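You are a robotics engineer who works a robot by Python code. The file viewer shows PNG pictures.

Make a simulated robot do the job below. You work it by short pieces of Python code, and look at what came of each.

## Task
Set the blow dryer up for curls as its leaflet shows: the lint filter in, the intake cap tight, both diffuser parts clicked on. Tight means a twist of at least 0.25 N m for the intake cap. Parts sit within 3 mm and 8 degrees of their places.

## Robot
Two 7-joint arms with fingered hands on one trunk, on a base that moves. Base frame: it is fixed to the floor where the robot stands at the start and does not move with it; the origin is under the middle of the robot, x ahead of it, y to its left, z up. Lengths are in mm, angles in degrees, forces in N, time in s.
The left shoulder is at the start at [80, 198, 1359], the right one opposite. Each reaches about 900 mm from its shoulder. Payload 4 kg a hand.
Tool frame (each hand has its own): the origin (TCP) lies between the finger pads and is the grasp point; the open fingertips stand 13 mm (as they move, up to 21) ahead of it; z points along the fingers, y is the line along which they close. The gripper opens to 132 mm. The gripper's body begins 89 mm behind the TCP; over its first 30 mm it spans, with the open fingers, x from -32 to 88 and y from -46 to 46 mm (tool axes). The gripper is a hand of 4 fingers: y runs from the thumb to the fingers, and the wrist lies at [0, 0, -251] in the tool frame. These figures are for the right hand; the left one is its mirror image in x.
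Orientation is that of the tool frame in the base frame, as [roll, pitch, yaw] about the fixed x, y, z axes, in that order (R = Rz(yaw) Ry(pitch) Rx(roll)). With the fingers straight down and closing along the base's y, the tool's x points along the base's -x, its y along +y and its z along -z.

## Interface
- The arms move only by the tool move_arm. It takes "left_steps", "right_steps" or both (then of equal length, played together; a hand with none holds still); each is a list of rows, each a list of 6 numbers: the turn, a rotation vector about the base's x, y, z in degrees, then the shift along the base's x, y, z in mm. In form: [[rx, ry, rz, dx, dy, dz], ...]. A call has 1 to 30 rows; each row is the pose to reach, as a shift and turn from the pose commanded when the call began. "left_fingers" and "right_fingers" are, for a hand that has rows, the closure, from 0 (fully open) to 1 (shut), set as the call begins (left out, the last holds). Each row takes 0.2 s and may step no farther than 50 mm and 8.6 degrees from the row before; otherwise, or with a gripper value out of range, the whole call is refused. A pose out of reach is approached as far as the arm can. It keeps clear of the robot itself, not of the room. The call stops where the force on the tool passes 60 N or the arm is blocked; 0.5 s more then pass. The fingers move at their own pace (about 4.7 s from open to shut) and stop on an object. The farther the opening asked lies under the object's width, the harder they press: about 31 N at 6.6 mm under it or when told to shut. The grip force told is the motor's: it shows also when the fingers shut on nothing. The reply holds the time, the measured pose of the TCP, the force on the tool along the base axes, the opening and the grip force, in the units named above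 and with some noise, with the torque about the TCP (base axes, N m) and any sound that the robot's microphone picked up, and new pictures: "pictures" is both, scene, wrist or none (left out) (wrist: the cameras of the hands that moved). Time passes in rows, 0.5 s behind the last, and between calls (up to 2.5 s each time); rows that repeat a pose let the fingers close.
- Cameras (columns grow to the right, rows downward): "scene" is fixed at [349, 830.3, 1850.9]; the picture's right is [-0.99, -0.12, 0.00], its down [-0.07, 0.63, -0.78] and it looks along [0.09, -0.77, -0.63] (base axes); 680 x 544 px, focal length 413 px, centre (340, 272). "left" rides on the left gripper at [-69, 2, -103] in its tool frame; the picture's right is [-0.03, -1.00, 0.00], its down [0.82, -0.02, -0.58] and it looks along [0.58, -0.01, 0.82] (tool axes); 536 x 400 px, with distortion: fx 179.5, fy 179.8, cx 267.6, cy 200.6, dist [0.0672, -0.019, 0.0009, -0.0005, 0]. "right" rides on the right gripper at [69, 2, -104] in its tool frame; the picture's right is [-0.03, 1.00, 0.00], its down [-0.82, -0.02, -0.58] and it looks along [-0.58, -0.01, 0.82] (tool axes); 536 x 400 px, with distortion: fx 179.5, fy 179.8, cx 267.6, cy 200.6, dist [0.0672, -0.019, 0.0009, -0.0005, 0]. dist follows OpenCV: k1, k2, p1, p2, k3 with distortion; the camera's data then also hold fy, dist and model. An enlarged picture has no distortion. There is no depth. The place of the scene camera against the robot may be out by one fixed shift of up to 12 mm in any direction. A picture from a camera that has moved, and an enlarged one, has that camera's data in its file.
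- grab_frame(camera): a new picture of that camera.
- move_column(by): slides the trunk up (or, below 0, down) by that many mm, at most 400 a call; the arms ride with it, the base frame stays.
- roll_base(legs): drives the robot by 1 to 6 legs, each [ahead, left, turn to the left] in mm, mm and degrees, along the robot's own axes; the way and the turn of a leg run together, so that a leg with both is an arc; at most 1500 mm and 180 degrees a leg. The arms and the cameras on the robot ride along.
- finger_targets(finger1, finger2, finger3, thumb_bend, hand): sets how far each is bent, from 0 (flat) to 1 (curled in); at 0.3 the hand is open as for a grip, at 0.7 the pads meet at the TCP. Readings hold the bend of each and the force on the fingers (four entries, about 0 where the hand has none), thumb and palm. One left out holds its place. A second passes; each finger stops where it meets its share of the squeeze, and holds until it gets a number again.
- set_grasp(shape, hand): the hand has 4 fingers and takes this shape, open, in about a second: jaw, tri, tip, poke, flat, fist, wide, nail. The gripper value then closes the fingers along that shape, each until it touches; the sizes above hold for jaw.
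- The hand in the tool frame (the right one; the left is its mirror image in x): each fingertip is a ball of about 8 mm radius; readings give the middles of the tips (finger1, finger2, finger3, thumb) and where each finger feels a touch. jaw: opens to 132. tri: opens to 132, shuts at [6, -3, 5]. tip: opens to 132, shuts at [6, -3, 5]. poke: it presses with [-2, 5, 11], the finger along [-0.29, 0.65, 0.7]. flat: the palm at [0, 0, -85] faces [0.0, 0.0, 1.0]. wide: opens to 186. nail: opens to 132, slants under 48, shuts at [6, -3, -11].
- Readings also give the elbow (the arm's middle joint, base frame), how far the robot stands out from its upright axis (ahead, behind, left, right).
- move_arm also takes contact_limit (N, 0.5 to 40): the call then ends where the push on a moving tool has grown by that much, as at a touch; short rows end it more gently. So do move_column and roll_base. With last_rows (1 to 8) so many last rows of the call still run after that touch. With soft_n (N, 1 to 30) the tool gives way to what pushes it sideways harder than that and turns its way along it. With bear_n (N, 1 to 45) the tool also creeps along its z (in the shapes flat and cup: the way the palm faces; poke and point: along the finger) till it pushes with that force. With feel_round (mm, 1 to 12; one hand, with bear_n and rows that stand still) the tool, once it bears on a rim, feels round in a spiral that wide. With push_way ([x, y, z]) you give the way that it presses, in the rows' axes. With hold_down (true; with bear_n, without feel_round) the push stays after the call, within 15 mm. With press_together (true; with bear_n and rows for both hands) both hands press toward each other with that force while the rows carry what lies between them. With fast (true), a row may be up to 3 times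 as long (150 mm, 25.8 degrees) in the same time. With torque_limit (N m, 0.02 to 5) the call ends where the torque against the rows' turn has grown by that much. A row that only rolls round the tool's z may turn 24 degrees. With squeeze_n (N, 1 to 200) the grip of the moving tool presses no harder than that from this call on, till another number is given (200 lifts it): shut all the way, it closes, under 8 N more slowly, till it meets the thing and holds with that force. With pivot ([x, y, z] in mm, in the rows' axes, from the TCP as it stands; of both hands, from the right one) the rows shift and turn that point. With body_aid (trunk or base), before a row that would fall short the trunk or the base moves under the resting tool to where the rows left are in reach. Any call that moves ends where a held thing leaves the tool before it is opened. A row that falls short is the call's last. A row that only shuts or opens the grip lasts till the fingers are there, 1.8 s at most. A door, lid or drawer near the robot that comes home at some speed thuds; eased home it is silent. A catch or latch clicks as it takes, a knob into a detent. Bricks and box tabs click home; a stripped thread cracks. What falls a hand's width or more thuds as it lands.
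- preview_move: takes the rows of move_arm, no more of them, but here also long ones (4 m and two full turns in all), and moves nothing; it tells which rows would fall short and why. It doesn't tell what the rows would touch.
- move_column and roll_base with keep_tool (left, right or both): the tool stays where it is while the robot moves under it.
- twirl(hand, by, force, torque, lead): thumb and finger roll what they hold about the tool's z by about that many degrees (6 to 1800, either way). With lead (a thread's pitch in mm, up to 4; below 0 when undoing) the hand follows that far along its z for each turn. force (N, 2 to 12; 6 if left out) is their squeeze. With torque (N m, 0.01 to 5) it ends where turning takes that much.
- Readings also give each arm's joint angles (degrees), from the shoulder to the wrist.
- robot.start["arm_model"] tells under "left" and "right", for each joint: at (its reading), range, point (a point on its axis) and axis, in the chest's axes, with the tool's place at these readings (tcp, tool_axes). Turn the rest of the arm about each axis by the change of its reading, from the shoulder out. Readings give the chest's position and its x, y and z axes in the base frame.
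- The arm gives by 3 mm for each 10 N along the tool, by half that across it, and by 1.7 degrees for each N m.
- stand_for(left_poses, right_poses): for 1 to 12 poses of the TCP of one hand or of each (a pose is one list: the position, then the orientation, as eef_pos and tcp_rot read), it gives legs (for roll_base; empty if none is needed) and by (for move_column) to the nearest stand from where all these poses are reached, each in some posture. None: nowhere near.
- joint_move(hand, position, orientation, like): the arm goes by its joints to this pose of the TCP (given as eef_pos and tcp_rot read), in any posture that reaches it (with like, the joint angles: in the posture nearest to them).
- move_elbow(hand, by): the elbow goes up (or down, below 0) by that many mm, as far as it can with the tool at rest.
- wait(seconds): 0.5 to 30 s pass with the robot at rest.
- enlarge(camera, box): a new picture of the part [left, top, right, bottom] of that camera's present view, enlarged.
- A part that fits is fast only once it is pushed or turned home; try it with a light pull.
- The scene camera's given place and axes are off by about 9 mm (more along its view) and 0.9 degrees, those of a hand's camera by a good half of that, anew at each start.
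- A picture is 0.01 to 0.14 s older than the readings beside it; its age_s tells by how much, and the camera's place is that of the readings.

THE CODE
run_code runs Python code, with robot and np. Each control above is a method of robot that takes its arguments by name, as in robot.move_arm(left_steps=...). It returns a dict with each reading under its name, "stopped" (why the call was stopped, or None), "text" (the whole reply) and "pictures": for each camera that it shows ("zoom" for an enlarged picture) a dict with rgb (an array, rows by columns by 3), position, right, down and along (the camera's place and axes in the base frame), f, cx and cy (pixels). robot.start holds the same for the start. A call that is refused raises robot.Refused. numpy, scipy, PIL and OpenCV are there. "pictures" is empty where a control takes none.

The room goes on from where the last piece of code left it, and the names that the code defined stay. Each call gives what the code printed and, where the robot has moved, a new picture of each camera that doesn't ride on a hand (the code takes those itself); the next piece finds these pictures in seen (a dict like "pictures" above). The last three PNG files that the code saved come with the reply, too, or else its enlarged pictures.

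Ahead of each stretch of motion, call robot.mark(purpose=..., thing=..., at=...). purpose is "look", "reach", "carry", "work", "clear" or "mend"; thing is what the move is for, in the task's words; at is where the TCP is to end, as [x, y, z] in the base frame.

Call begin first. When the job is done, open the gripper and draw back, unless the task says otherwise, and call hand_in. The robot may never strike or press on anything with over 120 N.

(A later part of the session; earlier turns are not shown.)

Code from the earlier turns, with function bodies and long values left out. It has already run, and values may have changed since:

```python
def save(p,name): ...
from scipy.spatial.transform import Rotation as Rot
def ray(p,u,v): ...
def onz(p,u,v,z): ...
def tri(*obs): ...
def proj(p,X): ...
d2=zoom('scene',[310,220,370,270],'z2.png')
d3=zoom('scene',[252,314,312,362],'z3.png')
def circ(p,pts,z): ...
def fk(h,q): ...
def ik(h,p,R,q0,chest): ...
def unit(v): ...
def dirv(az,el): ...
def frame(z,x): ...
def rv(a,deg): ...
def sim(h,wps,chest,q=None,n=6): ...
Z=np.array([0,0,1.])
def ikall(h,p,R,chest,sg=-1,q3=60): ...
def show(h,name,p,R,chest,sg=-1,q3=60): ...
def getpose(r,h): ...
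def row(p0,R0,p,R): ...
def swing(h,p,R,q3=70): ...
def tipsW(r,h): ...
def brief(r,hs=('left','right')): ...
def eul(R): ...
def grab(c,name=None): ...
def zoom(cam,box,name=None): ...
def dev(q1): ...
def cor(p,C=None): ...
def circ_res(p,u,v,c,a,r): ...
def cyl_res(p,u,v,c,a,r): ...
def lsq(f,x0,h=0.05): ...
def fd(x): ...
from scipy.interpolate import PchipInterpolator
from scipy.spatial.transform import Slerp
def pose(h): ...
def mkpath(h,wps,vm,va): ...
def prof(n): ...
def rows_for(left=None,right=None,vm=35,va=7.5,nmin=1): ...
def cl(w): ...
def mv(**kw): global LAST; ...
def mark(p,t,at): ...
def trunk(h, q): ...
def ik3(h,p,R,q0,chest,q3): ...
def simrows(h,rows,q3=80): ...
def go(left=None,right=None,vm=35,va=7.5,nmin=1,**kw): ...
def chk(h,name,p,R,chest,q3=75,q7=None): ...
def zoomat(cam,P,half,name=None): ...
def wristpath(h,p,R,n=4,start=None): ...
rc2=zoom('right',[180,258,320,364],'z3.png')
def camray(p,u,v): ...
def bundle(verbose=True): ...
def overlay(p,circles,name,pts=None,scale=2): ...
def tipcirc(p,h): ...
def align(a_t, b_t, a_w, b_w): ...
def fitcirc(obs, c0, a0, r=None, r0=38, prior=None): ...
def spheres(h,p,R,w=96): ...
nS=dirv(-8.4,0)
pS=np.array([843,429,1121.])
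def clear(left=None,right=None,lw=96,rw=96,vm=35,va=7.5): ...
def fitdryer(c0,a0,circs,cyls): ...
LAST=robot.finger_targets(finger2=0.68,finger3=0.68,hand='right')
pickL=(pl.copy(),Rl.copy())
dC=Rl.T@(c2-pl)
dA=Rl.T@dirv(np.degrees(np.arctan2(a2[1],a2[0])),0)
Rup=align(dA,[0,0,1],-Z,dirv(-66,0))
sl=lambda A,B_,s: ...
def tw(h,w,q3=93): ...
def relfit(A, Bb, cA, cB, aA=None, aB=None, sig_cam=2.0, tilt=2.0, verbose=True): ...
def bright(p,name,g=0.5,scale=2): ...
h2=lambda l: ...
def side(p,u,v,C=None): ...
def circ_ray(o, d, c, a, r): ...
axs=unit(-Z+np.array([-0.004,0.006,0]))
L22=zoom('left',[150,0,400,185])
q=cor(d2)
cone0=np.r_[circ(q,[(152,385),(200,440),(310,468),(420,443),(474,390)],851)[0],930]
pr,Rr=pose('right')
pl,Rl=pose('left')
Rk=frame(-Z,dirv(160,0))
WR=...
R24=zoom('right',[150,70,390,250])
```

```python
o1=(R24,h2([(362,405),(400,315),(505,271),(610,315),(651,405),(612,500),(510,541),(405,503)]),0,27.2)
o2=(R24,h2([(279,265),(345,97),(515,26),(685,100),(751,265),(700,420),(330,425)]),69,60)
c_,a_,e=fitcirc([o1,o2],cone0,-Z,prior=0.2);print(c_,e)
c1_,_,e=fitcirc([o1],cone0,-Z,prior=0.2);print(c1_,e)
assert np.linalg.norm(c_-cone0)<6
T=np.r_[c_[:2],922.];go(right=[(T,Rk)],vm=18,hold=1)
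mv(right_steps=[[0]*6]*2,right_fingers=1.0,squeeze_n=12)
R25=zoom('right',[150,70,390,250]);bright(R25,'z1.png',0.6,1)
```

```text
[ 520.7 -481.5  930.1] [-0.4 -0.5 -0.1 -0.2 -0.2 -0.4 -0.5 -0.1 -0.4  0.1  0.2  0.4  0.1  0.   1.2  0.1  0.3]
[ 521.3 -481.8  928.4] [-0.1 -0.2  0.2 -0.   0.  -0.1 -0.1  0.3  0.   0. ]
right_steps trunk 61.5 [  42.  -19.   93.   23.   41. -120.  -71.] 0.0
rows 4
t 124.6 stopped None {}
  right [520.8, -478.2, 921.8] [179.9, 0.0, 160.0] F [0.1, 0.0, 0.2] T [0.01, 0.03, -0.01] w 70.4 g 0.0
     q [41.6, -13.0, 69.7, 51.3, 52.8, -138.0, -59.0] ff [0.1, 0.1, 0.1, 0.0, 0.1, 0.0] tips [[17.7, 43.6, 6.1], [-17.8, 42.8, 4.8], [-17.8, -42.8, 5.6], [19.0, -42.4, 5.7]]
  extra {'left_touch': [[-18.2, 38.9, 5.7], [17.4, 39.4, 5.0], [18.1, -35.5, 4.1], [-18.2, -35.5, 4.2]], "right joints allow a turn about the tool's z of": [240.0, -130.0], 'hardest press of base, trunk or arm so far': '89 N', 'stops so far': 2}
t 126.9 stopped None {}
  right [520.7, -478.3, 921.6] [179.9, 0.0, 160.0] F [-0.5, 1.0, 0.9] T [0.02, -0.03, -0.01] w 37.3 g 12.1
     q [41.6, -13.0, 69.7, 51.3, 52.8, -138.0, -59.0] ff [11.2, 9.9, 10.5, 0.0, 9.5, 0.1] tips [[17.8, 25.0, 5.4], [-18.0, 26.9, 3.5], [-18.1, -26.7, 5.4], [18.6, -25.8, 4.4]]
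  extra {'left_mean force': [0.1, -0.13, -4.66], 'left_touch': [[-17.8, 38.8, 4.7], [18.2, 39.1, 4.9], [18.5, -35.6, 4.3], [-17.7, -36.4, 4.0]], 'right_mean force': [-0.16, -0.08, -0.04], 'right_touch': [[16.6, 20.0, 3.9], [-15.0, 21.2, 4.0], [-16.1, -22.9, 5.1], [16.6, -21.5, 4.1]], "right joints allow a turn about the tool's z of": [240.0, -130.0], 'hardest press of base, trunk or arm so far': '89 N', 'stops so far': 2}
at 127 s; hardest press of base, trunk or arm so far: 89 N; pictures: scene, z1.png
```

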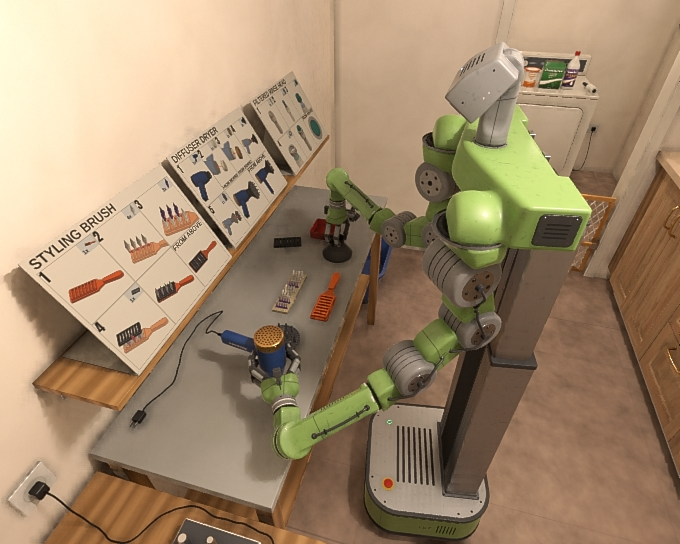

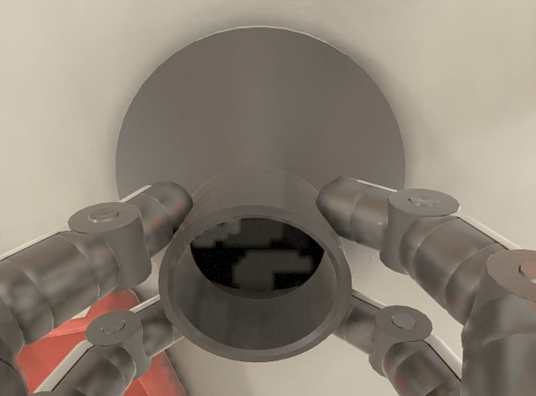

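```python
pr,Rr=pose('right');pl,Rl=pose('left');K=np.array([628,140,921.6]);Rk2=rv(Z,85)@Rr
WR=[(pr+[3,3,50],rv(Z,3)@Rr),([565,-380,1000],rv(Z,18)@Rr),([615,-150,1000],rv(Z,48)@Rr),([628,100,992],rv(Z,78)@Rr),(K+[0,0,40],Rk2),(K+[0,0,12],Rk2)]
WL=[([640,230,1022],Rup),([650,292,1052],Rup)]
o=clear(WL,WR,lw=76,rw=40);assert o[:,0].min()>25
mark('carry','diffuser cone',K)
go(left=WL,right=WR)
assert not LAST['stopped']
dz=pose('right')[0][2]-921.6
mv(right_steps=[[0,0,0,0,0,-z] for z in np.linspace(0,dz+4,7)[1:]],contact_limit=3)
grab('left','z1.png');grab('right','z2.png')
```

```text
hands [545. 549. 546. 520. 487. 459. 430. 401. 372. 344. 315. 286. 257. 228. 199. 170. 143. 117.  93.  70.  69.  68.]
shelf [118. 117. 112. 102.  91.  86.  81.  77.  74.  72.  72.  73.  75.  78.  81.  85.  88.  93.  97. 102. 102. 102.]
table [ 49.  53.  57.  62.  67.  72.  76.  81.  85.  89.  94.  98. 102. 106. 110. 114. 118. 121. 125. 103.  82.  69.]
left_steps (70.6, array([  43.,    5.,   68.,    2.,  139., -140.,   38.]), np.float64(0.1))
right_steps (50.8, array([ -39.,   24.,   64.,    2.,   36., -110.,  -81.]), np.float64(0.2))
left_steps trunk 70.6 [  43.    5.   68.    2.  139. -140.   38.] 0.1
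right_steps trunk 50.8 [ -39.   24.   64.    2.   36. -110.  -81.] 0.2
rows 22
t 132.5 stopped None {}
  left [649.8, 292.6, 1052.2] [72.7, 89.5, 6.9] F [-0.5, 0.4, -4.5] T [0.04, 0.09, -0.01] w 66.5 g 31.3
     q [43.4, 2.5, 59.5, 21.2, 141.9, -140.3, 46.4] ff [28.3, 29.5, 27.9, 0.1, 29.7, 0.1] tips [[-18.0, 44.5, 4.8], [18.3, 44.2, 5.9], [18.5, -41.4, 5.1], [-18.2, -40.7, 5.5]]
  right [626.2, 135.5, 935.0] [179.8, 0.2, -114.7] F [-0.2, -0.7, -0.3] T [0.01, 0.02, -0.03] w 37.2 g 12.1
     q [-38.1, 21.1, 49.0, 31.7, 45.3, -127.0, -72.1] ff [11.2, 10.8, 11.9, 0.1, 10.5, 0.0] tips [[17.8, 25.0, 5.4], [-18.4, 25.4, 4.5], [-18.1, -26.7, 5.4], [18.6, -25.8, 4.4]]
  extra {'left_touch': [[-18.7, 39.2, 4.9], [18.2, 39.0, 5.4], [17.4, -36.2, 3.4], [-18.1, -35.7, 4.0]], 'right_touch': [[15.5, 19.8, 4.9], [-15.4, 22.2, 4.6], [-15.8, -22.4, 5.4], [15.0, -21.1, 5.0]], "left joints allow a turn about the tool's z of": [230.0, -130.0], "right joints allow a turn about the tool's z of": [250.0, -110.0], 'hardest press of base, trunk or arm so far': '89 N', 'stops so far': 2}
t 134.4 stopped stopped in row 6 (right hand): the force on the tool changed by as much as was asked; the commanded pose now lies on the row's line, as far along as the tool got {}
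  right [626.3, 137.4, 921.5] [179.8, 0.1, -114.7] F [0.2, -0.3, 0.8] T [-0.01, 0.0, 0.0] w 37.3 g 12.0
     q [-38.3, 21.6, 46.8, 31.8, 43.7, -124.5, -73.5] ff [11.3, 10.7, 12.3, 0.0, 10.6, 0.1] tips [[17.8, 25.0, 5.4], [-18.4, 25.4, 4.5], [-18.1, -26.7, 5.4], [18.6, -25.8, 4.4]]
  extra {'left_touch': [[-18.3, 39.2, 5.2], [18.2, 38.8, 5.0], [17.7, -35.4, 4.2], [-17.6, -36.0, 5.0]], 'right_touch': [[15.9, 19.9, 4.9], [-15.4, 20.8, 4.9], [-15.9, -21.5, 4.9], [14.9, -19.9, 5.1]], "right joints allow a turn about the tool's z of": [250.0, -100.0], 'hardest press of base, trunk or arm so far': '89 N', 'stops so far': 2, 'stopped in row 6 (right hand)': "the force on the tool changed by as much as was asked; the commanded pose now lies on the row's line, as far along as the tool got"}
at 134 s; hardest press of base, trunk or arm so far: 89 N; pictures: scene, z1.png, z2.png
```

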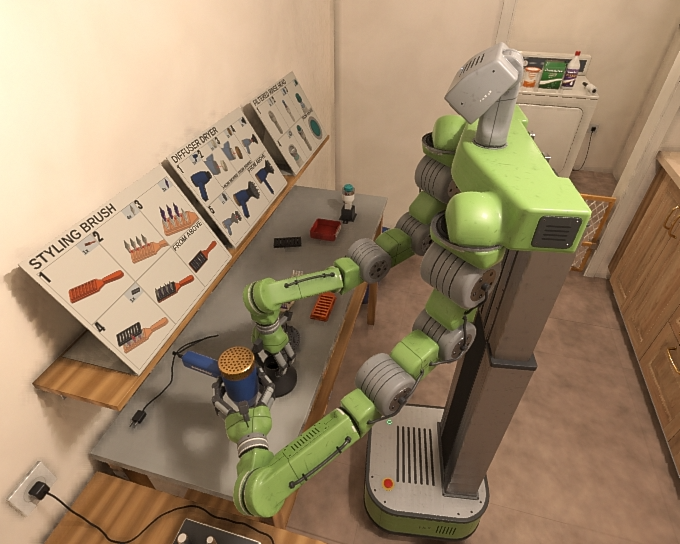

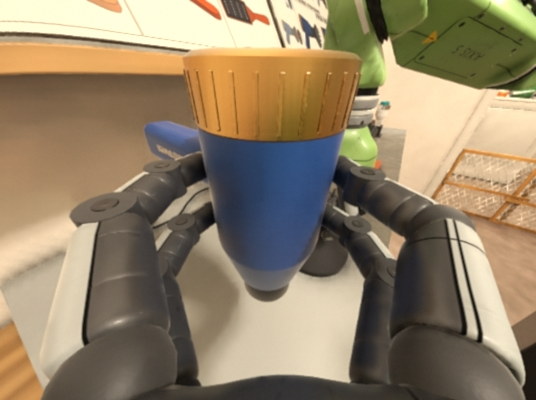

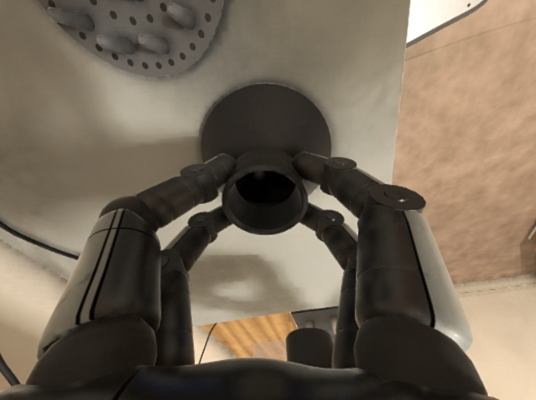

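```python
pr,Rr=pose('right');K=np.array([626.3,137.4,929.])
mark('clear','diffuser cone',pr)
mv(right_steps=[[0]*6]*2,right_fingers=cl(54))
pr,Rr=pose('right');pl,Rl=pose('left');dN=dC+163.5*dA
plateC=np.array([644.8,-7.4,859.5]);Rpl=frame(-Z,dirv(272,0))
WR=[(pr+[0,0,38],Rr),([640,40,958],sl(Rr,Rpl,0.7)),([645,-7,930],Rpl),([645,-7.4,915],Rpl)]
Tn=K+[0,0,10]-Rup@dN
WL=[(Tn+[3,25,10],Rup),(Tn,Rup)]
o=clear(WL,WR,lw=76,rw=120,vm=22);assert o[:,0].min()>25
mark('carry','blow dryer',Tn)
go(left=WL,right=WR,vm=22,rw=132,hold=2)
R26=zoomat('right',K+[0,0,5],60);bright(R26,'z1.png',0.6);L23=zoomat('left',K,55);bright(L23,'z2.png',0.6);zoomat('scene',K,50,'z3.png')
```

```text
t 136.1 stopped None {}
  right [626.1, 137.4, 921.1] [179.8, 0.1, -114.7] F [1.2, -0.2, 0.3] T [0.01, -0.01, -0.03] w 54.4 g 0.0
     q [-38.3, 21.5, 46.8, 31.8, 43.7, -124.4, -73.6] ff [0.0, 0.0, 0.1, 0.1, 0.0, 0.0] tips [[18.4, 34.8, 5.5], [-18.5, 34.7, 4.3], [-17.8, -35.7, 5.9], [19.2, -35.5, 5.3]]
  extra {'left_mean force': [0.1, 0.07, -4.53], 'left_touch': [[-17.4, 38.6, 5.1], [17.2, 39.0, 4.9], [17.6, -35.3, 4.1], [-17.7, -36.0, 4.1]], 'right_mean force': [0.14, 0.02, 0.48], "right joints allow a turn about the tool's z of": [250.0, -100.0], 'hardest press of base, trunk or arm so far': '89 N', 'stops so far': 2}
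hands [65. 61. 45. 42. 50. 64. 74. 79. 84. 83. 76. 72.]
shelf [103. 103. 103. 100.  94.  86.  79.  74.  68.  64.  64.  64.]
table [65. 83. 94. 94. 94. 94. 93. 92. 83. 69. 58. 50.]
left_steps (32.4, array([  28.,  -33.,   93.,   17.,  128., -116.,   25.]), np.float64(0.0))
right_steps (99.8, array([ -23.,    2.,   86.,    2.,   35., -110., -124.]), np.float64(0.0))
left_steps trunk 32.4 [  28.  -33.   93.   17.  128. -116.   25.] 0.0
right_steps trunk 99.8 [ -23.    2.   86.    2.   35. -110. -124.] 0.0
rows 14
t 140.1 stopped None {}
  left [624.8, 142.4, 1042.6] [70.1, 89.5, 4.2] F [0.7, -0.5, -5.1] T [0.02, 0.11, 0.02] w 66.5 g 31.1
     q [28.7, -29.2, 72.8, 43.0, 128.6, -116.0, 34.7] ff [28.0, 29.5, 27.9, 0.1, 29.8, 0.0] tips [[-18.0, 44.5, 4.8], [18.3, 44.2, 5.9], [18.5, -41.4, 5.1], [-18.2, -40.7, 5.5]]
  right [645.4, -7.4, 915.1] [-179.8, -0.2, -88.4] F [-0.6, -0.4, 0.4] T [0.02, -0.04, -0.01] w 131.2 g 0.0
     q [-23.4, 4.7, 54.6, 46.5, 49.4, -133.9, -108.8] ff [0.1, 0.0, 0.0, 0.0, 0.0, 0.0] tips [[18.1, 74.3, 6.5], [-18.3, 74.3, 5.6], [-18.3, -73.6, 4.7], [18.3, -74.6, 4.4]]
  extra {'left_mean force': [0.0, -0.03, -4.54], 'left_touch': [[-18.3, 38.9, 4.7], [18.2, 39.4, 5.2], [17.5, -35.7, 3.7], [-18.1, -36.0, 4.0]], 'right_mean force': [0.07, 0.25, -0.03], "left joints allow a turn about the tool's z of": [220.0, -150.0], "right joints allow a turn about the tool's z of": [290.0, -70.0], 'hardest press of base, trunk or arm so far': '89 N', 'stops so far': 2}
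at 140 s; hardest press of base, trunk or arm so far: 89 N; pictures: scene, z1.png, z2.png, z3.png
```

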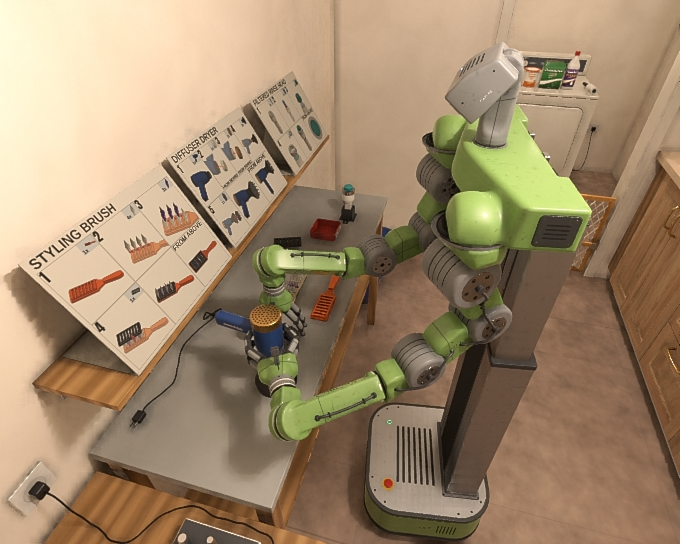

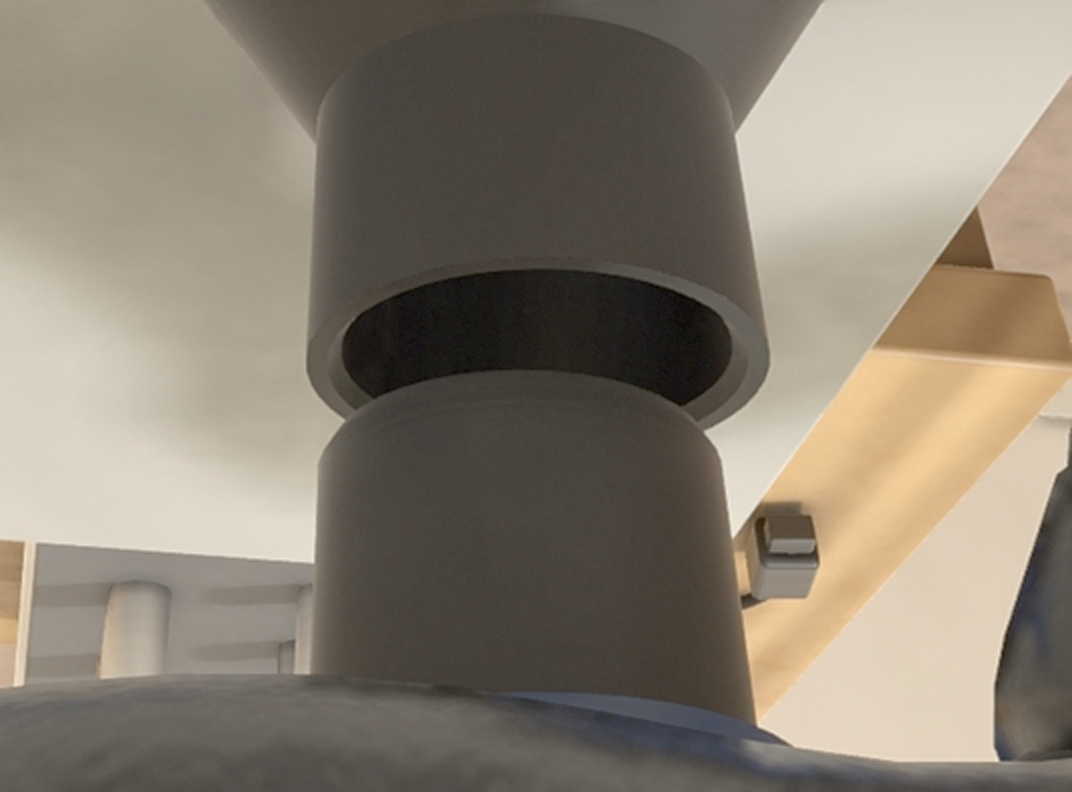

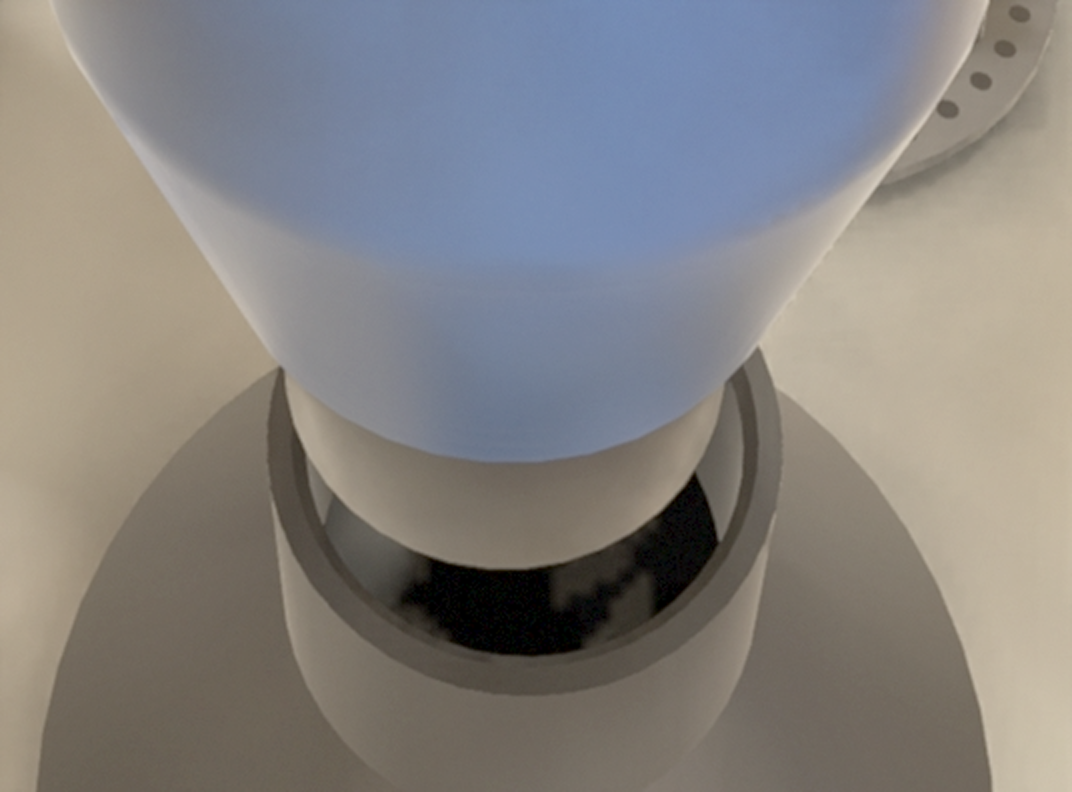

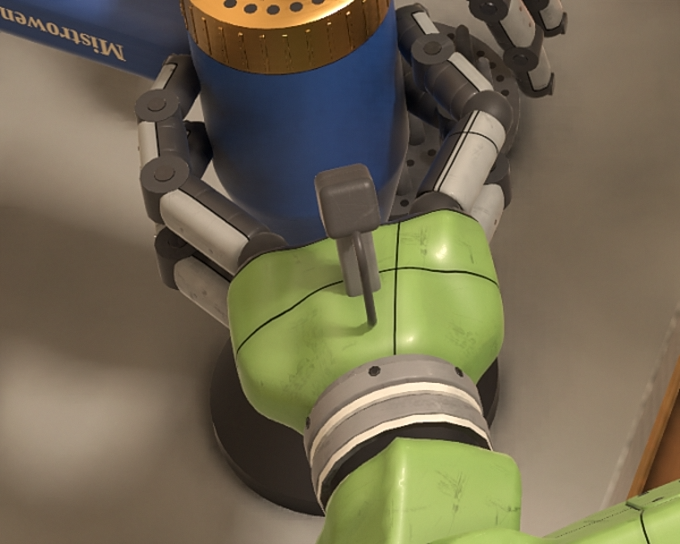

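```python
cone=[(R26,h2([(307,360),(350,300),(440,266),(540,258),(640,268),(730,303),(770,360),(745,403),(335,408)]),0,27.2),(R26,h2([(316,150),(739,150)]),None,27.2),
 (R26,h2([(370,52),(525,14),(680,50)]),27,27.2),
 (L23,h2([(267,440),(290,545),(380,650),(525,696),(670,650),(760,545),(782,440),(765,355),(278,375)]),0,27.2)]
for rz in (22.2,22.6):
    noz=[(R26,h2([(318,475),(312,660),(723,475),(752,700)]),None,rz),(R26,h2([(380,396),(450,375),(520,369),(590,375),(660,396)]),0,rz-1.8),
     (L23,h2([(305,450),(350,510),(420,555),(505,570),(590,555),(660,510),(705,450)]),-3.5,rz),(L23,h2([(288,390),(723,395)]),None,rz)]
    o_=relfit(cone,noz,K,K+[0,0,10],tilt=0.7)
```

```text
A [626.3 138.2 929.1] [-0.3 -1.1] B [628.5 138.9 937.4] [-0.1 -0.1] B-A [2.2 0.7 8.3] 
cams ['left', 'right'] [-0.5 -0.6  0.7  0.5  0.6 -0.7] 
res [-0.6 -0.3 -0.  -0.1 -0.1 -0.2 -0.1  0.   0.  -0.3 -0.2  0.2  0.5  0.2  0.  -0.  -0.   0.1 -0.2 -0.2 -0.1  0.  -0.1  0.3  0.1  0.1  0.   0.  -0.  -0.  -0.
  0.   0.1 -0.   0.1 -0.   0.  -0.   0.1  0.   0.3]
A [626.2 138.7 928.6] [-0.3 -0.9] B [628.6 139.1 937.2] [-0.  -0.2] B-A [2.4 0.3 8.6] 
cams ['left', 'right'] [-0.6  0.2  0.7  0.6 -0.2 -0.7] 
res [-0.3 -0.2 -0.  -0.1 -0.1 -0.2 -0.   0.1  0.1 -0.1 -0.1  0.4  0.7  0.4  0.1  0.   0.   0.2 -0.1 -0.1 -0.   0.1 -0.  -0.  -0.2 -0.2 -0.2 -0.  -0.   0.  -0.
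 -0.  -0.1 -0.   0.1  0.   0.1 -0.1 -0.1 -0.3 -0. ]
at 140 s; hardest press of base, trunk or arm so far: 89 N; pictures: none, as the robot has not moved
```

```python
pl,Rl=pose('left');z_before=pl[2]
mark('work','diffuser cone',pl+[-2.3,-0.5,-35])
mv(left_steps=[[0,0,0,-2.3,-0.5,-z] for z in (3,7,10,13,16,20,24,28,31,34,37)],contact_limit=8)
print('depth',z_before-8.5-pose('left')[0][2])
R27=zoomat('right',K+[0,0,5],60);bright(R27,'z1.png',0.6,1);L24=zoomat('left',K,55);bright(L24,'z2.png',0.6,1)
```

```text
t 142.8 stopped None {}
  left [622.4, 141.9, 1005.8] [61.9, 89.6, -4.1] F [-0.7, 1.0, -1.9] T [0.02, 0.15, -0.02] w 66.5 g 31.0
     q [28.9, -26.4, 67.7, 40.1, 128.3, -116.2, 29.7] ff [28.2, 29.3, 28.2, 0.0, 29.7, 0.1] tips [[-18.0, 44.5, 4.8], [18.3, 44.2, 5.9], [18.5, -41.4, 5.1], [-18.2, -40.7, 5.5]]
  extra {'left_touch': [[-18.7, 39.2, 4.6], [18.1, 39.4, 5.0], [18.2, -35.7, 4.0], [-18.1, -36.1, 3.7]], "left joints allow a turn about the tool's z of": [210.0, -150.0], 'hardest press of base, trunk or arm so far': '89 N', 'stops so far': 2}
depth 28.299999999999955
at 143 s; hardest press of base, trunk or arm so far: 89 N; pictures: scene, z1.png, z2.png
```

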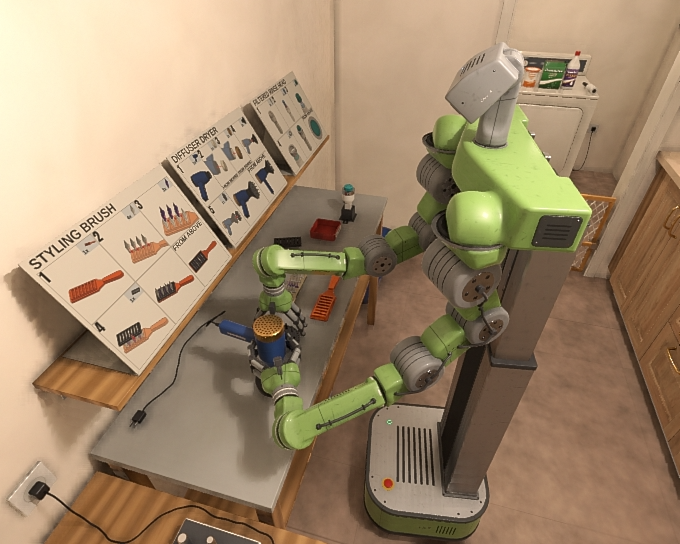

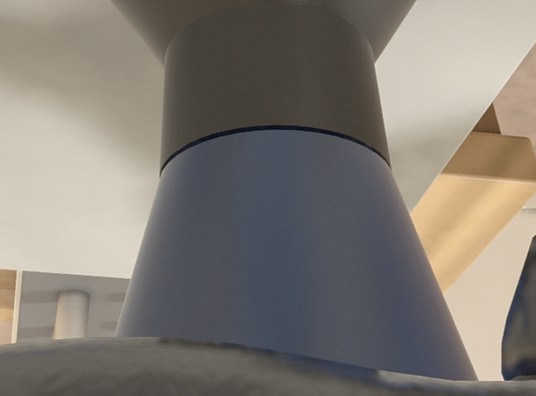

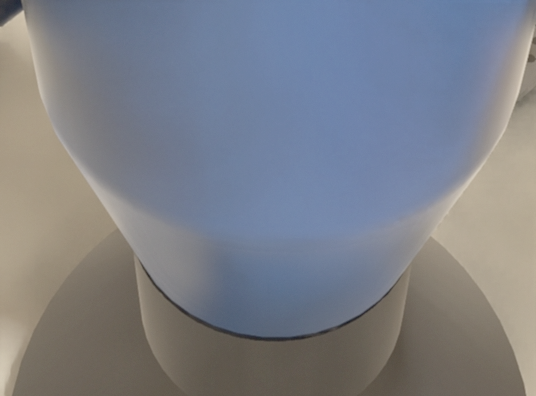

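```python
mv(left_steps=[[0,0,0,0,0,-z] for z in (1.5,3,4.5,6,6,6)],contact_limit=28)
print(LAST['text'][-450:])
R27=zoomat('right',K+[0,0,5],60);bright(R27,'z1.png',0.6,1);L24=zoomat('left',K,55);bright(L24,'z2.png',0.6,1)
```

```text
t 144.5 stopped None {'heard': 'snap'}
  left [622.1, 141.9, 1004.9] [34.2, 89.3, -31.6] F [-1.5, -1.4, 10.3] T [-0.07, 0.31, -0.02] w 66.5 g 30.8
     q [28.9, -25.6, 67.0, 39.5, 128.6, -116.2, 29.4] ff [28.3, 29.1, 28.2, 0.1, 29.6, 0.0] tips [[-18.0, 44.5, 4.8], [18.3, 44.2, 5.9], [18.5, -41.4, 5.1], [-18.2, -40.7, 5.5]]
  extra {'left_mean force': [0.53, -1.1, 10.6], 'left_touch': [[-18.3, 38.7, 4.9], [17.1, 38.9, 4.7], [18.4, -35.6, 4.1], [-18.1, -36.2, 4.2]], 'right_mean force': [-0.06, 0.0, 0.05], "left joints allow a turn about the tool's z of": [210.0, -150.0], 'heard': 'snap', 'hardest press of base, trunk or arm so far': '89 N', 'stops so far': 2}
6.4, 49.3, -133.7, -109.0]
right_elbow: [362.9, -126.8, 1119.1]
left joints allow a turn about the tool's z of: [210.0, -150.0]
trunk travel left (down, up): [-750.0, 90.0]
robot x, y, heading: [118.8, 1.3, -0.1]
stands out: [608.0, 275.0, 431.0, 287.0]
chest position: [122.0, 0.5, 1340.7]
chest axes: [[1.0, -0.0014, -0.001], [0.0014, 1.0, -0.0002], [0.001, 0.0002, 1.0]]
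heard: snap
hardest press of base, trunk or arm so far: 89 N
stops so far: 2
at 145 s; hardest press of base, trunk or arm so far: 89 N; pictures: scene, z1.png, z2.png
```

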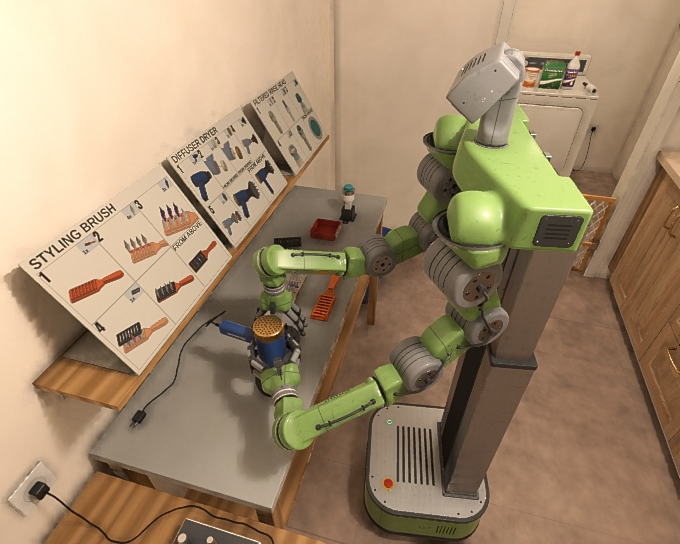

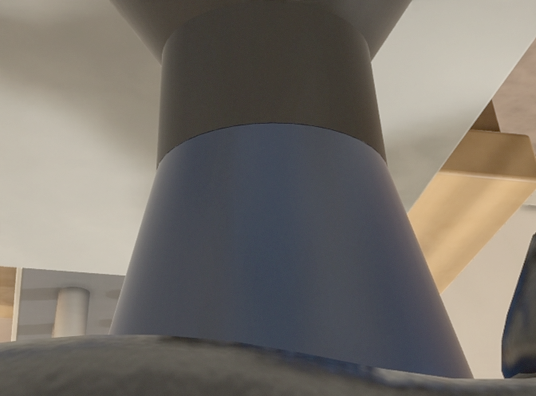

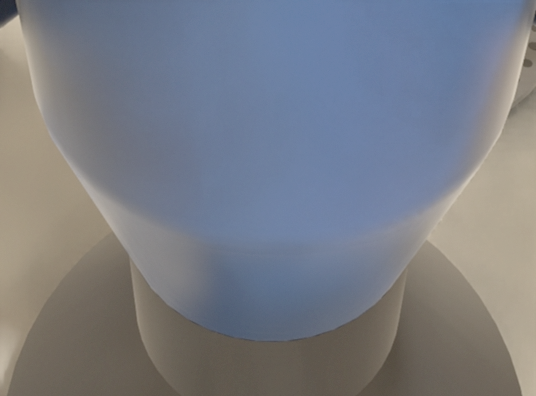

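```python
pl,Rl=pose('left');dM=dC+dA*((pl[2]-851)-dC@dA);print(dM)
R28=zoomat('right',plateC,105);bright(R28,'z1.png',0.6)
```

```text
[153.9  -1.2   4.1]
at 145 s; hardest press of base, trunk or arm so far: 89 N; pictures: z1.png
```

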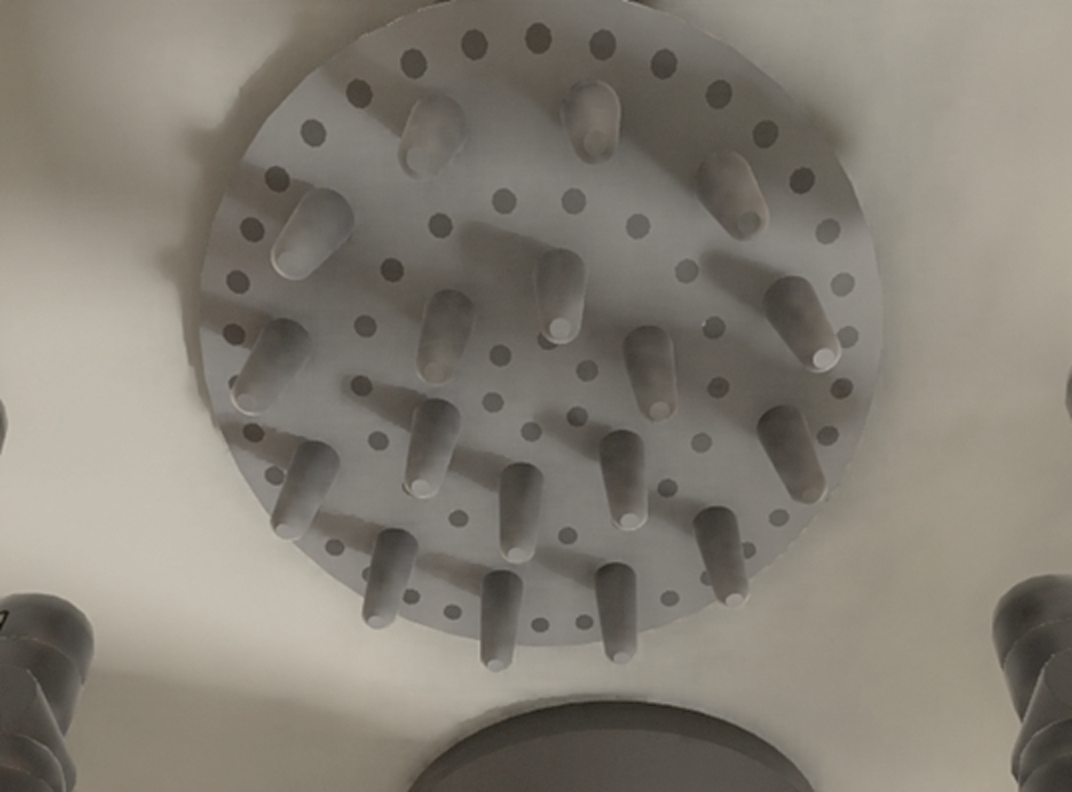

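```python
q=cor(R28);tips_px=h2([(420,157),(595,140),(748,222),(824,358),(812,492),(735,600),(620,657),(495,664),(376,622),(284,531),(245,400),(290,263)])
rim_px=h2([(200,310),(240,160),(340,48),(720,33),(835,150),(882,310),(845,465),(760,570),(545,646),(300,550),(225,445)])
for z in (858,860,862): print(z,circ(q,rim_px,z))
t2=[(231,38),(292,39),(344,69),(375,125),(374,197),(333,270),(258,314),(173,307),(116,257),(101,184),(123,114),(173,63)]
t3=[(303,102),(385,103),(451,135),(487,190),(478,254),(426,310),(344,341),(259,341),(189,306),(157,250),(171,184),(224,132)]
for z in (880,883,886):
    print(z,circ(q,tips_px,z)[:2],circ(cor(rc2),t2,z)[:2],circ(cor(d3),t3,z)[:2])
c2=circ(q,tips_px,883)[0];P=np.array([onz(q,u,v,883)[:2]-c2 for u,v in tips_px]);az=np.degrees(np.arctan2(P[:,1],P[:,0]));print(az,az%30)
print('base dia',np.linalg.norm(onz(q,562,108,860)*0+onz(q,281,54,860)-onz(q,310,54,860)),'top',np.linalg.norm(onz(q,271,163,880)-onz(q,289.5,163,880)))
```

```text
858 (array([643.7,  -7.8]), np.float64(121.3), array([-0.3, -0.3, -0. ,  0.5,  0.1, -0.1, -0.3, -0. ,  0.2,  0.2,  0.2]))
860 (array([643.7,  -8.7]), np.float64(119.7), array([-0.3, -0.3, -0. ,  0.5,  0.1, -0.1, -0.3, -0. ,  0.2,  0.2,  0.2]))
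862 (array([643.7,  -9.5]), np.float64(118.2), array([-0.3, -0.3, -0. ,  0.5,  0.1, -0.1, -0.3, -0. ,  0.2,  0.2,  0.2]))
880 (array([643.8,  -6.1]), np.float64(93.1)) (array([645. ,  -4.3]), np.float64(91.7)) (array([646.4, -11.6]), np.float64(90.3))
883 (array([643.7,  -7.6]), np.float64(91.1)) (array([644.9,  -5.9]), np.float64(90.6)) (array([645.6,  -8.9]), np.float64(90.0))
886 (array([643.6,  -9.2]), np.float64(89.0)) (array([644.8,  -7.5]), np.float64(89.4)) (array([644.7,  -6.3]), np.float64(89.7))
[ -70.3  -99.8 -129.9 -160.2  170.7  140.1  109.8   80.    50.2   20.2  -10.2  -39.8] [19.7 20.2 20.1 19.8 20.7 20.1 19.8 20.  20.2 20.2 19.8 20.2]
base dia 8.749493074155916 top 5.540946868967388
at 145 s; hardest press of base, trunk or arm so far: 89 N; pictures: none, as the robot has not moved
```

```python
plateC=np.array([644.0,-8.3,860]);Rpl=frame(-Z,dirv(260,0))
mark('reach','diffuser finger plate',plateC+[0,0,14])
go(right=[(plateC+[0,0,46],sl(pose('right')[1],Rpl,0.8)),(plateC+[0,0,20],Rpl)],rw=95,vm=9,va=4,hold=1)
R29=grab('right');bright(R29,'z1.png',0.6);print(tipsW(LAST,'right'))
```

```text
right_steps trunk 101.8 [ -23.    3.   81.    2.   32. -103. -115.] 0.1
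rows 7
t 147.2 stopped None {}
  right [644.5, -8.5, 880.1] [179.9, 0.1, -99.6] F [-0.5, -0.2, 0.2] T [0.0, 0.02, -0.02] w 93.5 g 0.1
     q [-23.2, 5.2, 50.6, 45.4, 44.8, -126.2, -102.7] ff [0.0, 0.0, 0.1, 0.0, 0.1, 0.1] tips [[17.0, 56.2, 4.7], [-17.9, 56.0, 4.9], [-17.4, -54.4, 4.9], [18.1, -56.3, 6.6]]
  extra {'left_touch': [[-17.6, 38.9, 4.5], [18.2, 38.8, 5.8], [17.2, -36.0, 4.1], [-18.0, -36.2, 3.5]], "right joints allow a turn about the tool's z of": [280.0, -70.0], 'hardest press of base, trunk or arm so far': '89 N', 'stops so far': 2}
[[586.2 -15.9 875.5]
 [592.3  18.5 875.3]
 [701.   -0.4 875.1]
 [697.  -35.7 873.4]]
at 147 s; hardest press of base, trunk or arm so far: 89 N; pictures: scene, z1.png
```

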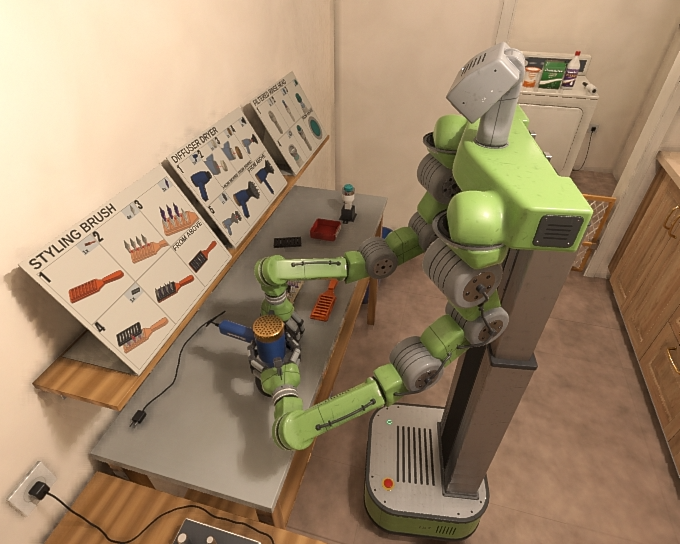

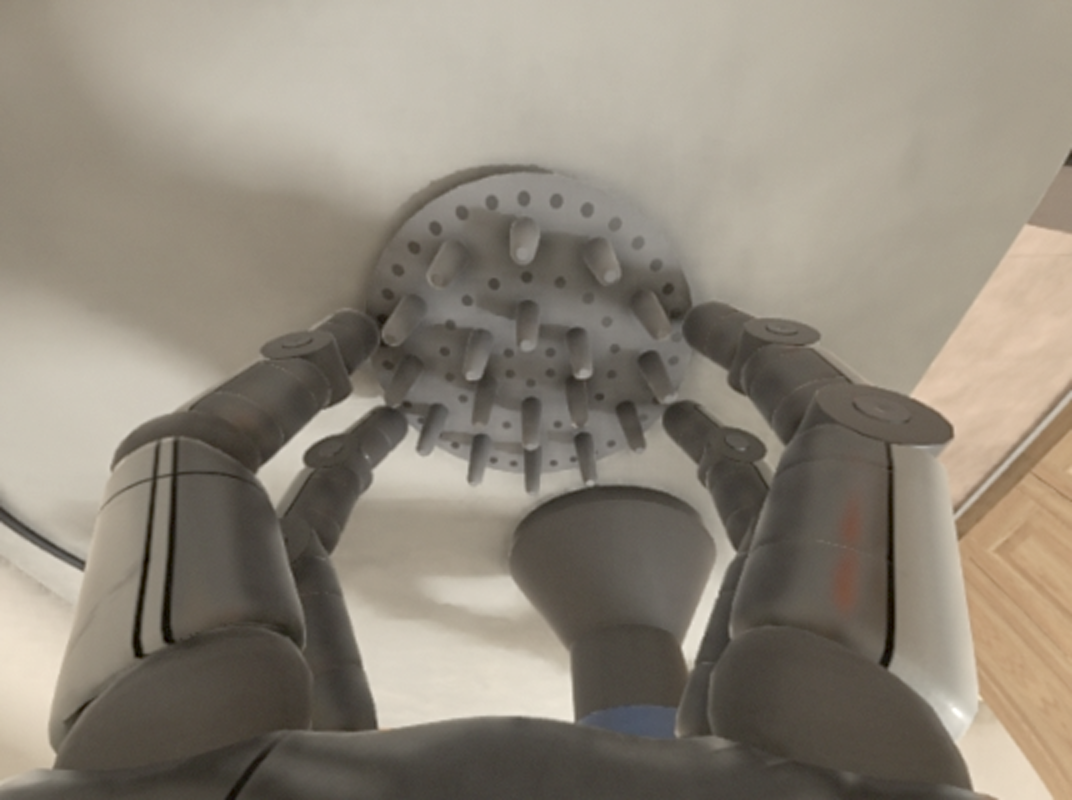

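```python
mv(right_steps=[[0,0,0,-0.3,0,-3],[0,0,0,-0.5,0,-4.6]]+[[0,0,0,-0.5,0,-4.6]]*3,right_fingers=cl(58),squeeze_n=10)
R30=zoom('right',[150,70,390,250]);bright(R30,'z1.png',0.6)
```

```text
t 148.7 stopped None {}
  right [642.5, -8.4, 876.4] [179.9, 0.2, -99.6] F [-0.9, -0.8, 2.5] T [0.04, -0.01, -0.04] w 77.7 g 10.8
     q [-23.2, 5.1, 50.1, 45.5, 44.4, -125.5, -103.0] ff [8.3, 7.4, 7.9, 0.0, 6.7, 0.0] tips [[18.4, 47.1, 4.7], [-18.1, 45.1, 3.9], [-17.9, -45.9, 5.4], [17.9, -48.9, 6.0]]
  extra {'left_mean force': [0.59, -1.38, 9.75], 'left_touch': [[-17.6, 39.1, 5.2], [18.2, 38.4, 5.8], [18.0, -36.5, 3.3], [-18.0, -35.7, 4.1]], 'right_mean force': [-0.19, -0.6, 2.3], 'right_touch': [[20.1, 40.8, 5.6], [-22.0, 40.6, 6.3], [-21.6, -41.1, 5.8], [19.0, -44.0, 6.7]], "right joints allow a turn about the tool's z of": [280.0, -70.0], 'hardest press of base, trunk or arm so far': '89 N', 'stops so far': 2}
at 149 s; hardest press of base, trunk or arm so far: 89 N; pictures: scene, z1.png
```

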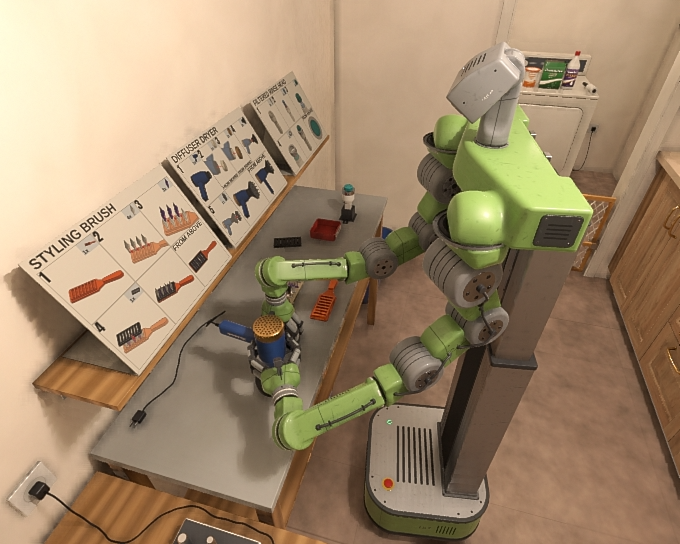

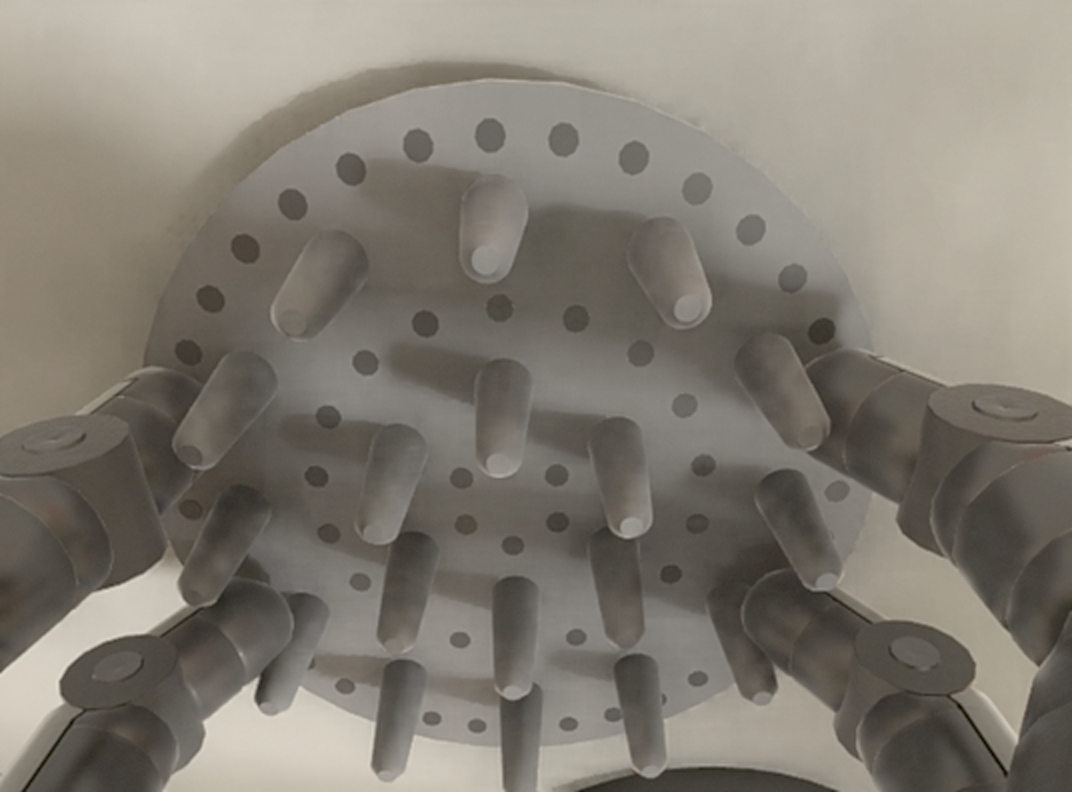

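```python
pl,Rl=pose('left');pr,Rr=pose('right')
c_,a_,e=fitcirc([(R30,h2([(145,355),(175,255),(290,143),(400,94),(500,79),(620,96),(740,157),(835,255),(873,350),(530,746),(370,722),(690,708)]),0,60)],plateC,-Z,prior=0.2);print(c_,e)
pF=Rr.T@(c_-pr);pA=Rr.T@(-Z);print(pF)
hd_l=pickL[1].T@dirv(-8.9,-8)
def ring(c,a,r,n=12):
    e1=unit(np.cross(a,[.3,.5,.81]));e2=np.cross(a,e1);return [c+r*(np.cos(t)*e1+np.sin(t)*e2) for t in np.linspace(0,2*np.pi,n,endpoint=False)]
DS=[(dC+dA*s,41) for s in (20,45,70,95,125)]+[(p,8) for p in ring(dC,dA,32)]+[(dC+dA*160,32),(dM-dA*28,36)]+[(p,8) for p in ring(dM-dA*6,dA,54,28)+ring(dM-dA*22,dA,44,20)]+[(dC+dA*55+hd_l*s,22) for s in (60,90,120,145)]+[(dC+dA*55+hd_l*172,6)]
PS=[(p,8) for p in ring(pF+2*pA,pA,54,28)+ring(pF+2*pA,pA,30,12)]+[(pF,8)]
def allS(h,p,R,w,held):
    P,r=spheres(h,p,R,w)
    if held: P=np.vstack([P,np.array([c for c,_ in held])@R.T+p]);r=np.r_[r,[x for _,x in held]]
    return P,r
def clear2(a,hl,hr,lw=76,rw=78):
    n=len(list(a.values())[0]);out=[]
    for i in range(n):
        S={}
        for h,w,hh in (('left',lw,hl),('right',rw,hr)):
            p,R=pose(h);r=a.get(h+'_steps',[[0]*6]*n)[i];S[h]=allS(h,p+np.array(r[3:]),Rot.from_rotvec(np.radians(r[:3])).as_matrix()@R,w,hh)
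        (A,ra_),(B_,rb_)=S['left'],S['right'];hh=(np.linalg.norm(A[:,None]-B_[None],axis=2)-ra_[:,None]-rb_[None]).min()
        P=np.vstack([A,B_]);rr=np.r_[ra_,rb_];u=(P-pS)@nS;v=P[:,2]-1113
        out.append((hh,(np.hypot(np.maximum(-u,0),np.maximum(-v,0))-rr).min(),(A[:,2]-ra_-851).min(),(B_[:,2]-rb_-851).min()))
    out=np.array(out)
    for i,nm in enumerate(('hands','shelf','tableL','tableR')): print(nm,out[:,i].round(0))
    for k,rows in a.items(): print(k,simrows(k.split('_')[0],rows),simrows(k.split('_')[0],rows,60)[1])
    return out
def timed(h,keys,n):
    p0,R0=pose(h);T=[0]+[k[0] for k in keys];fp_=PchipInterpolator(T,np.array([p0]+[k[1] for k in keys],float));fr=Slerp(T,Rot.from_matrix(np.array([R0]+[k[2] for k in keys])))
    rows=[[float(x) for x in row(p0,R0,fp_(min(s,1)),fr(min(s,1)).as_matrix())] for s in prof(n)]
    A=np.vstack([np.zeros(6),rows]);R=Rot.from_rotvec(np.radians(A[:,:3]));print(h,'max step',np.linalg.norm(np.diff(A[:,3:],axis=0),axis=1).max().round(1),np.degrees((R[1:]*R[:-1].inv()).magnitude()).max().round(1))
    return rows
zl=Rup[:,2];Rroll=lambda t:rv(zl,-t)@Rup
Rm=Rroll(126);Tm=np.array([715,128,1005.]);M=Tm+Rm@dM;nM=Rm@dA;print(M,nM*100)
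Rq=align(pA,[1,0,0],-nM,Rot.align_vectors([-nM],[-Z])[0].apply(dirv(245,0)));Tq=M+nM*50-Rq@pF;print(Tq,Tq-251*Rq[:,2])
up=np.array([0,0,5.])
KL=[(0.1,pl+[8,0,25]+up,Rroll(0)),(0.3,np.array([690,135,1040])+up,Rroll(22)),(0.7,np.array([715,130,1025])+up,Rroll(85)),(1,Tm+up,Rm)]
KR=[(0.12,pr+[-3,-3,50],Rr),(0.4,[605,-25,1070],sl(Rr,Rq,0.45)),(0.68,[575,10,1165],sl(Rr,Rq,0.85)),(1,Tq,Rq)]
a=dict(left_steps=timed('left',KL,24),right_steps=timed('right',KR,24));o=clear2(a,DS,PS);print(robot.preview_move(**a)['text'][:400])
```

```text
[643.6  -6.2 859.8] [-0.4  0.5 -0.2 -0.1  0.1  0.1 -0.2  0.1 -0.  -0.2  0.2  0.   0.  -0. ]
[-2.3 -0.8 16.6]
[ 602.5   73.9 1095.1] [-74.2 -32.3  58.8]
[ 552.3   50.9 1132.5] [ 366.2  -31.  1279.7]
left max step 17.8 7.2
right max step 26.2 4.1
hands [21. 22. 24. 27. 34. 41. 44. 52. 62. 71. 79. 84. 82. 77. 68. 55. 46. 41. 37. 36. 35. 35. 33. 31.]
shelf [66. 66. 55. 56. 61. 65. 59. 50. 45. 42. 38. 37. 37. 38. 40. 45. 51. 58. 66. 68. 70. 72. 75. 77.]
tableL [-2.  9. 21. 25. 28. 28. 28. 29. 31. 35. 42. 49. 59. 58. 50. 43. 39. 36. 35. 35. 36. 39. 41. 42.]
tableR [  5.  17.  36.  55.  75.  96. 118. 139. 159. 176. 194. 212. 230. 244. 253. 256. 255. 254. 252. 248. 242. 233. 225. 221.]
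left_steps (44.6, array([  21.,   -1.,   70.,    2.,  125., -106.,  139.]), np.float64(0.1)) [  21.   -3.   60.   20.  124. -106.  146.]
right_steps (64.5, array([-45., -64.,  93.,  95.,   7., -87., -88.]), np.float64(0.0)) [ -45.  -34.   60.  115.   17. -108.  -84.]
every row is in reach
left fingertips at the last pose, as now bent (base frame): [[708.0, 119.0, 958.0], [681.0, 107.0, 979.0], [725.0, 127.0, 1049.0], [752.0, 139.0, 1027.0]]
right fingertips at the last pose, as now bent (base frame): [[523.0, 64.0, 1093.0], [529.0, 91.0, 1116.0], [589.0, 43.0, 1165.0], [587.0, 13.0, 1144.0]]
at 149 s; hardest press of base, trunk or arm so far: 89 N; pictures: scene
```

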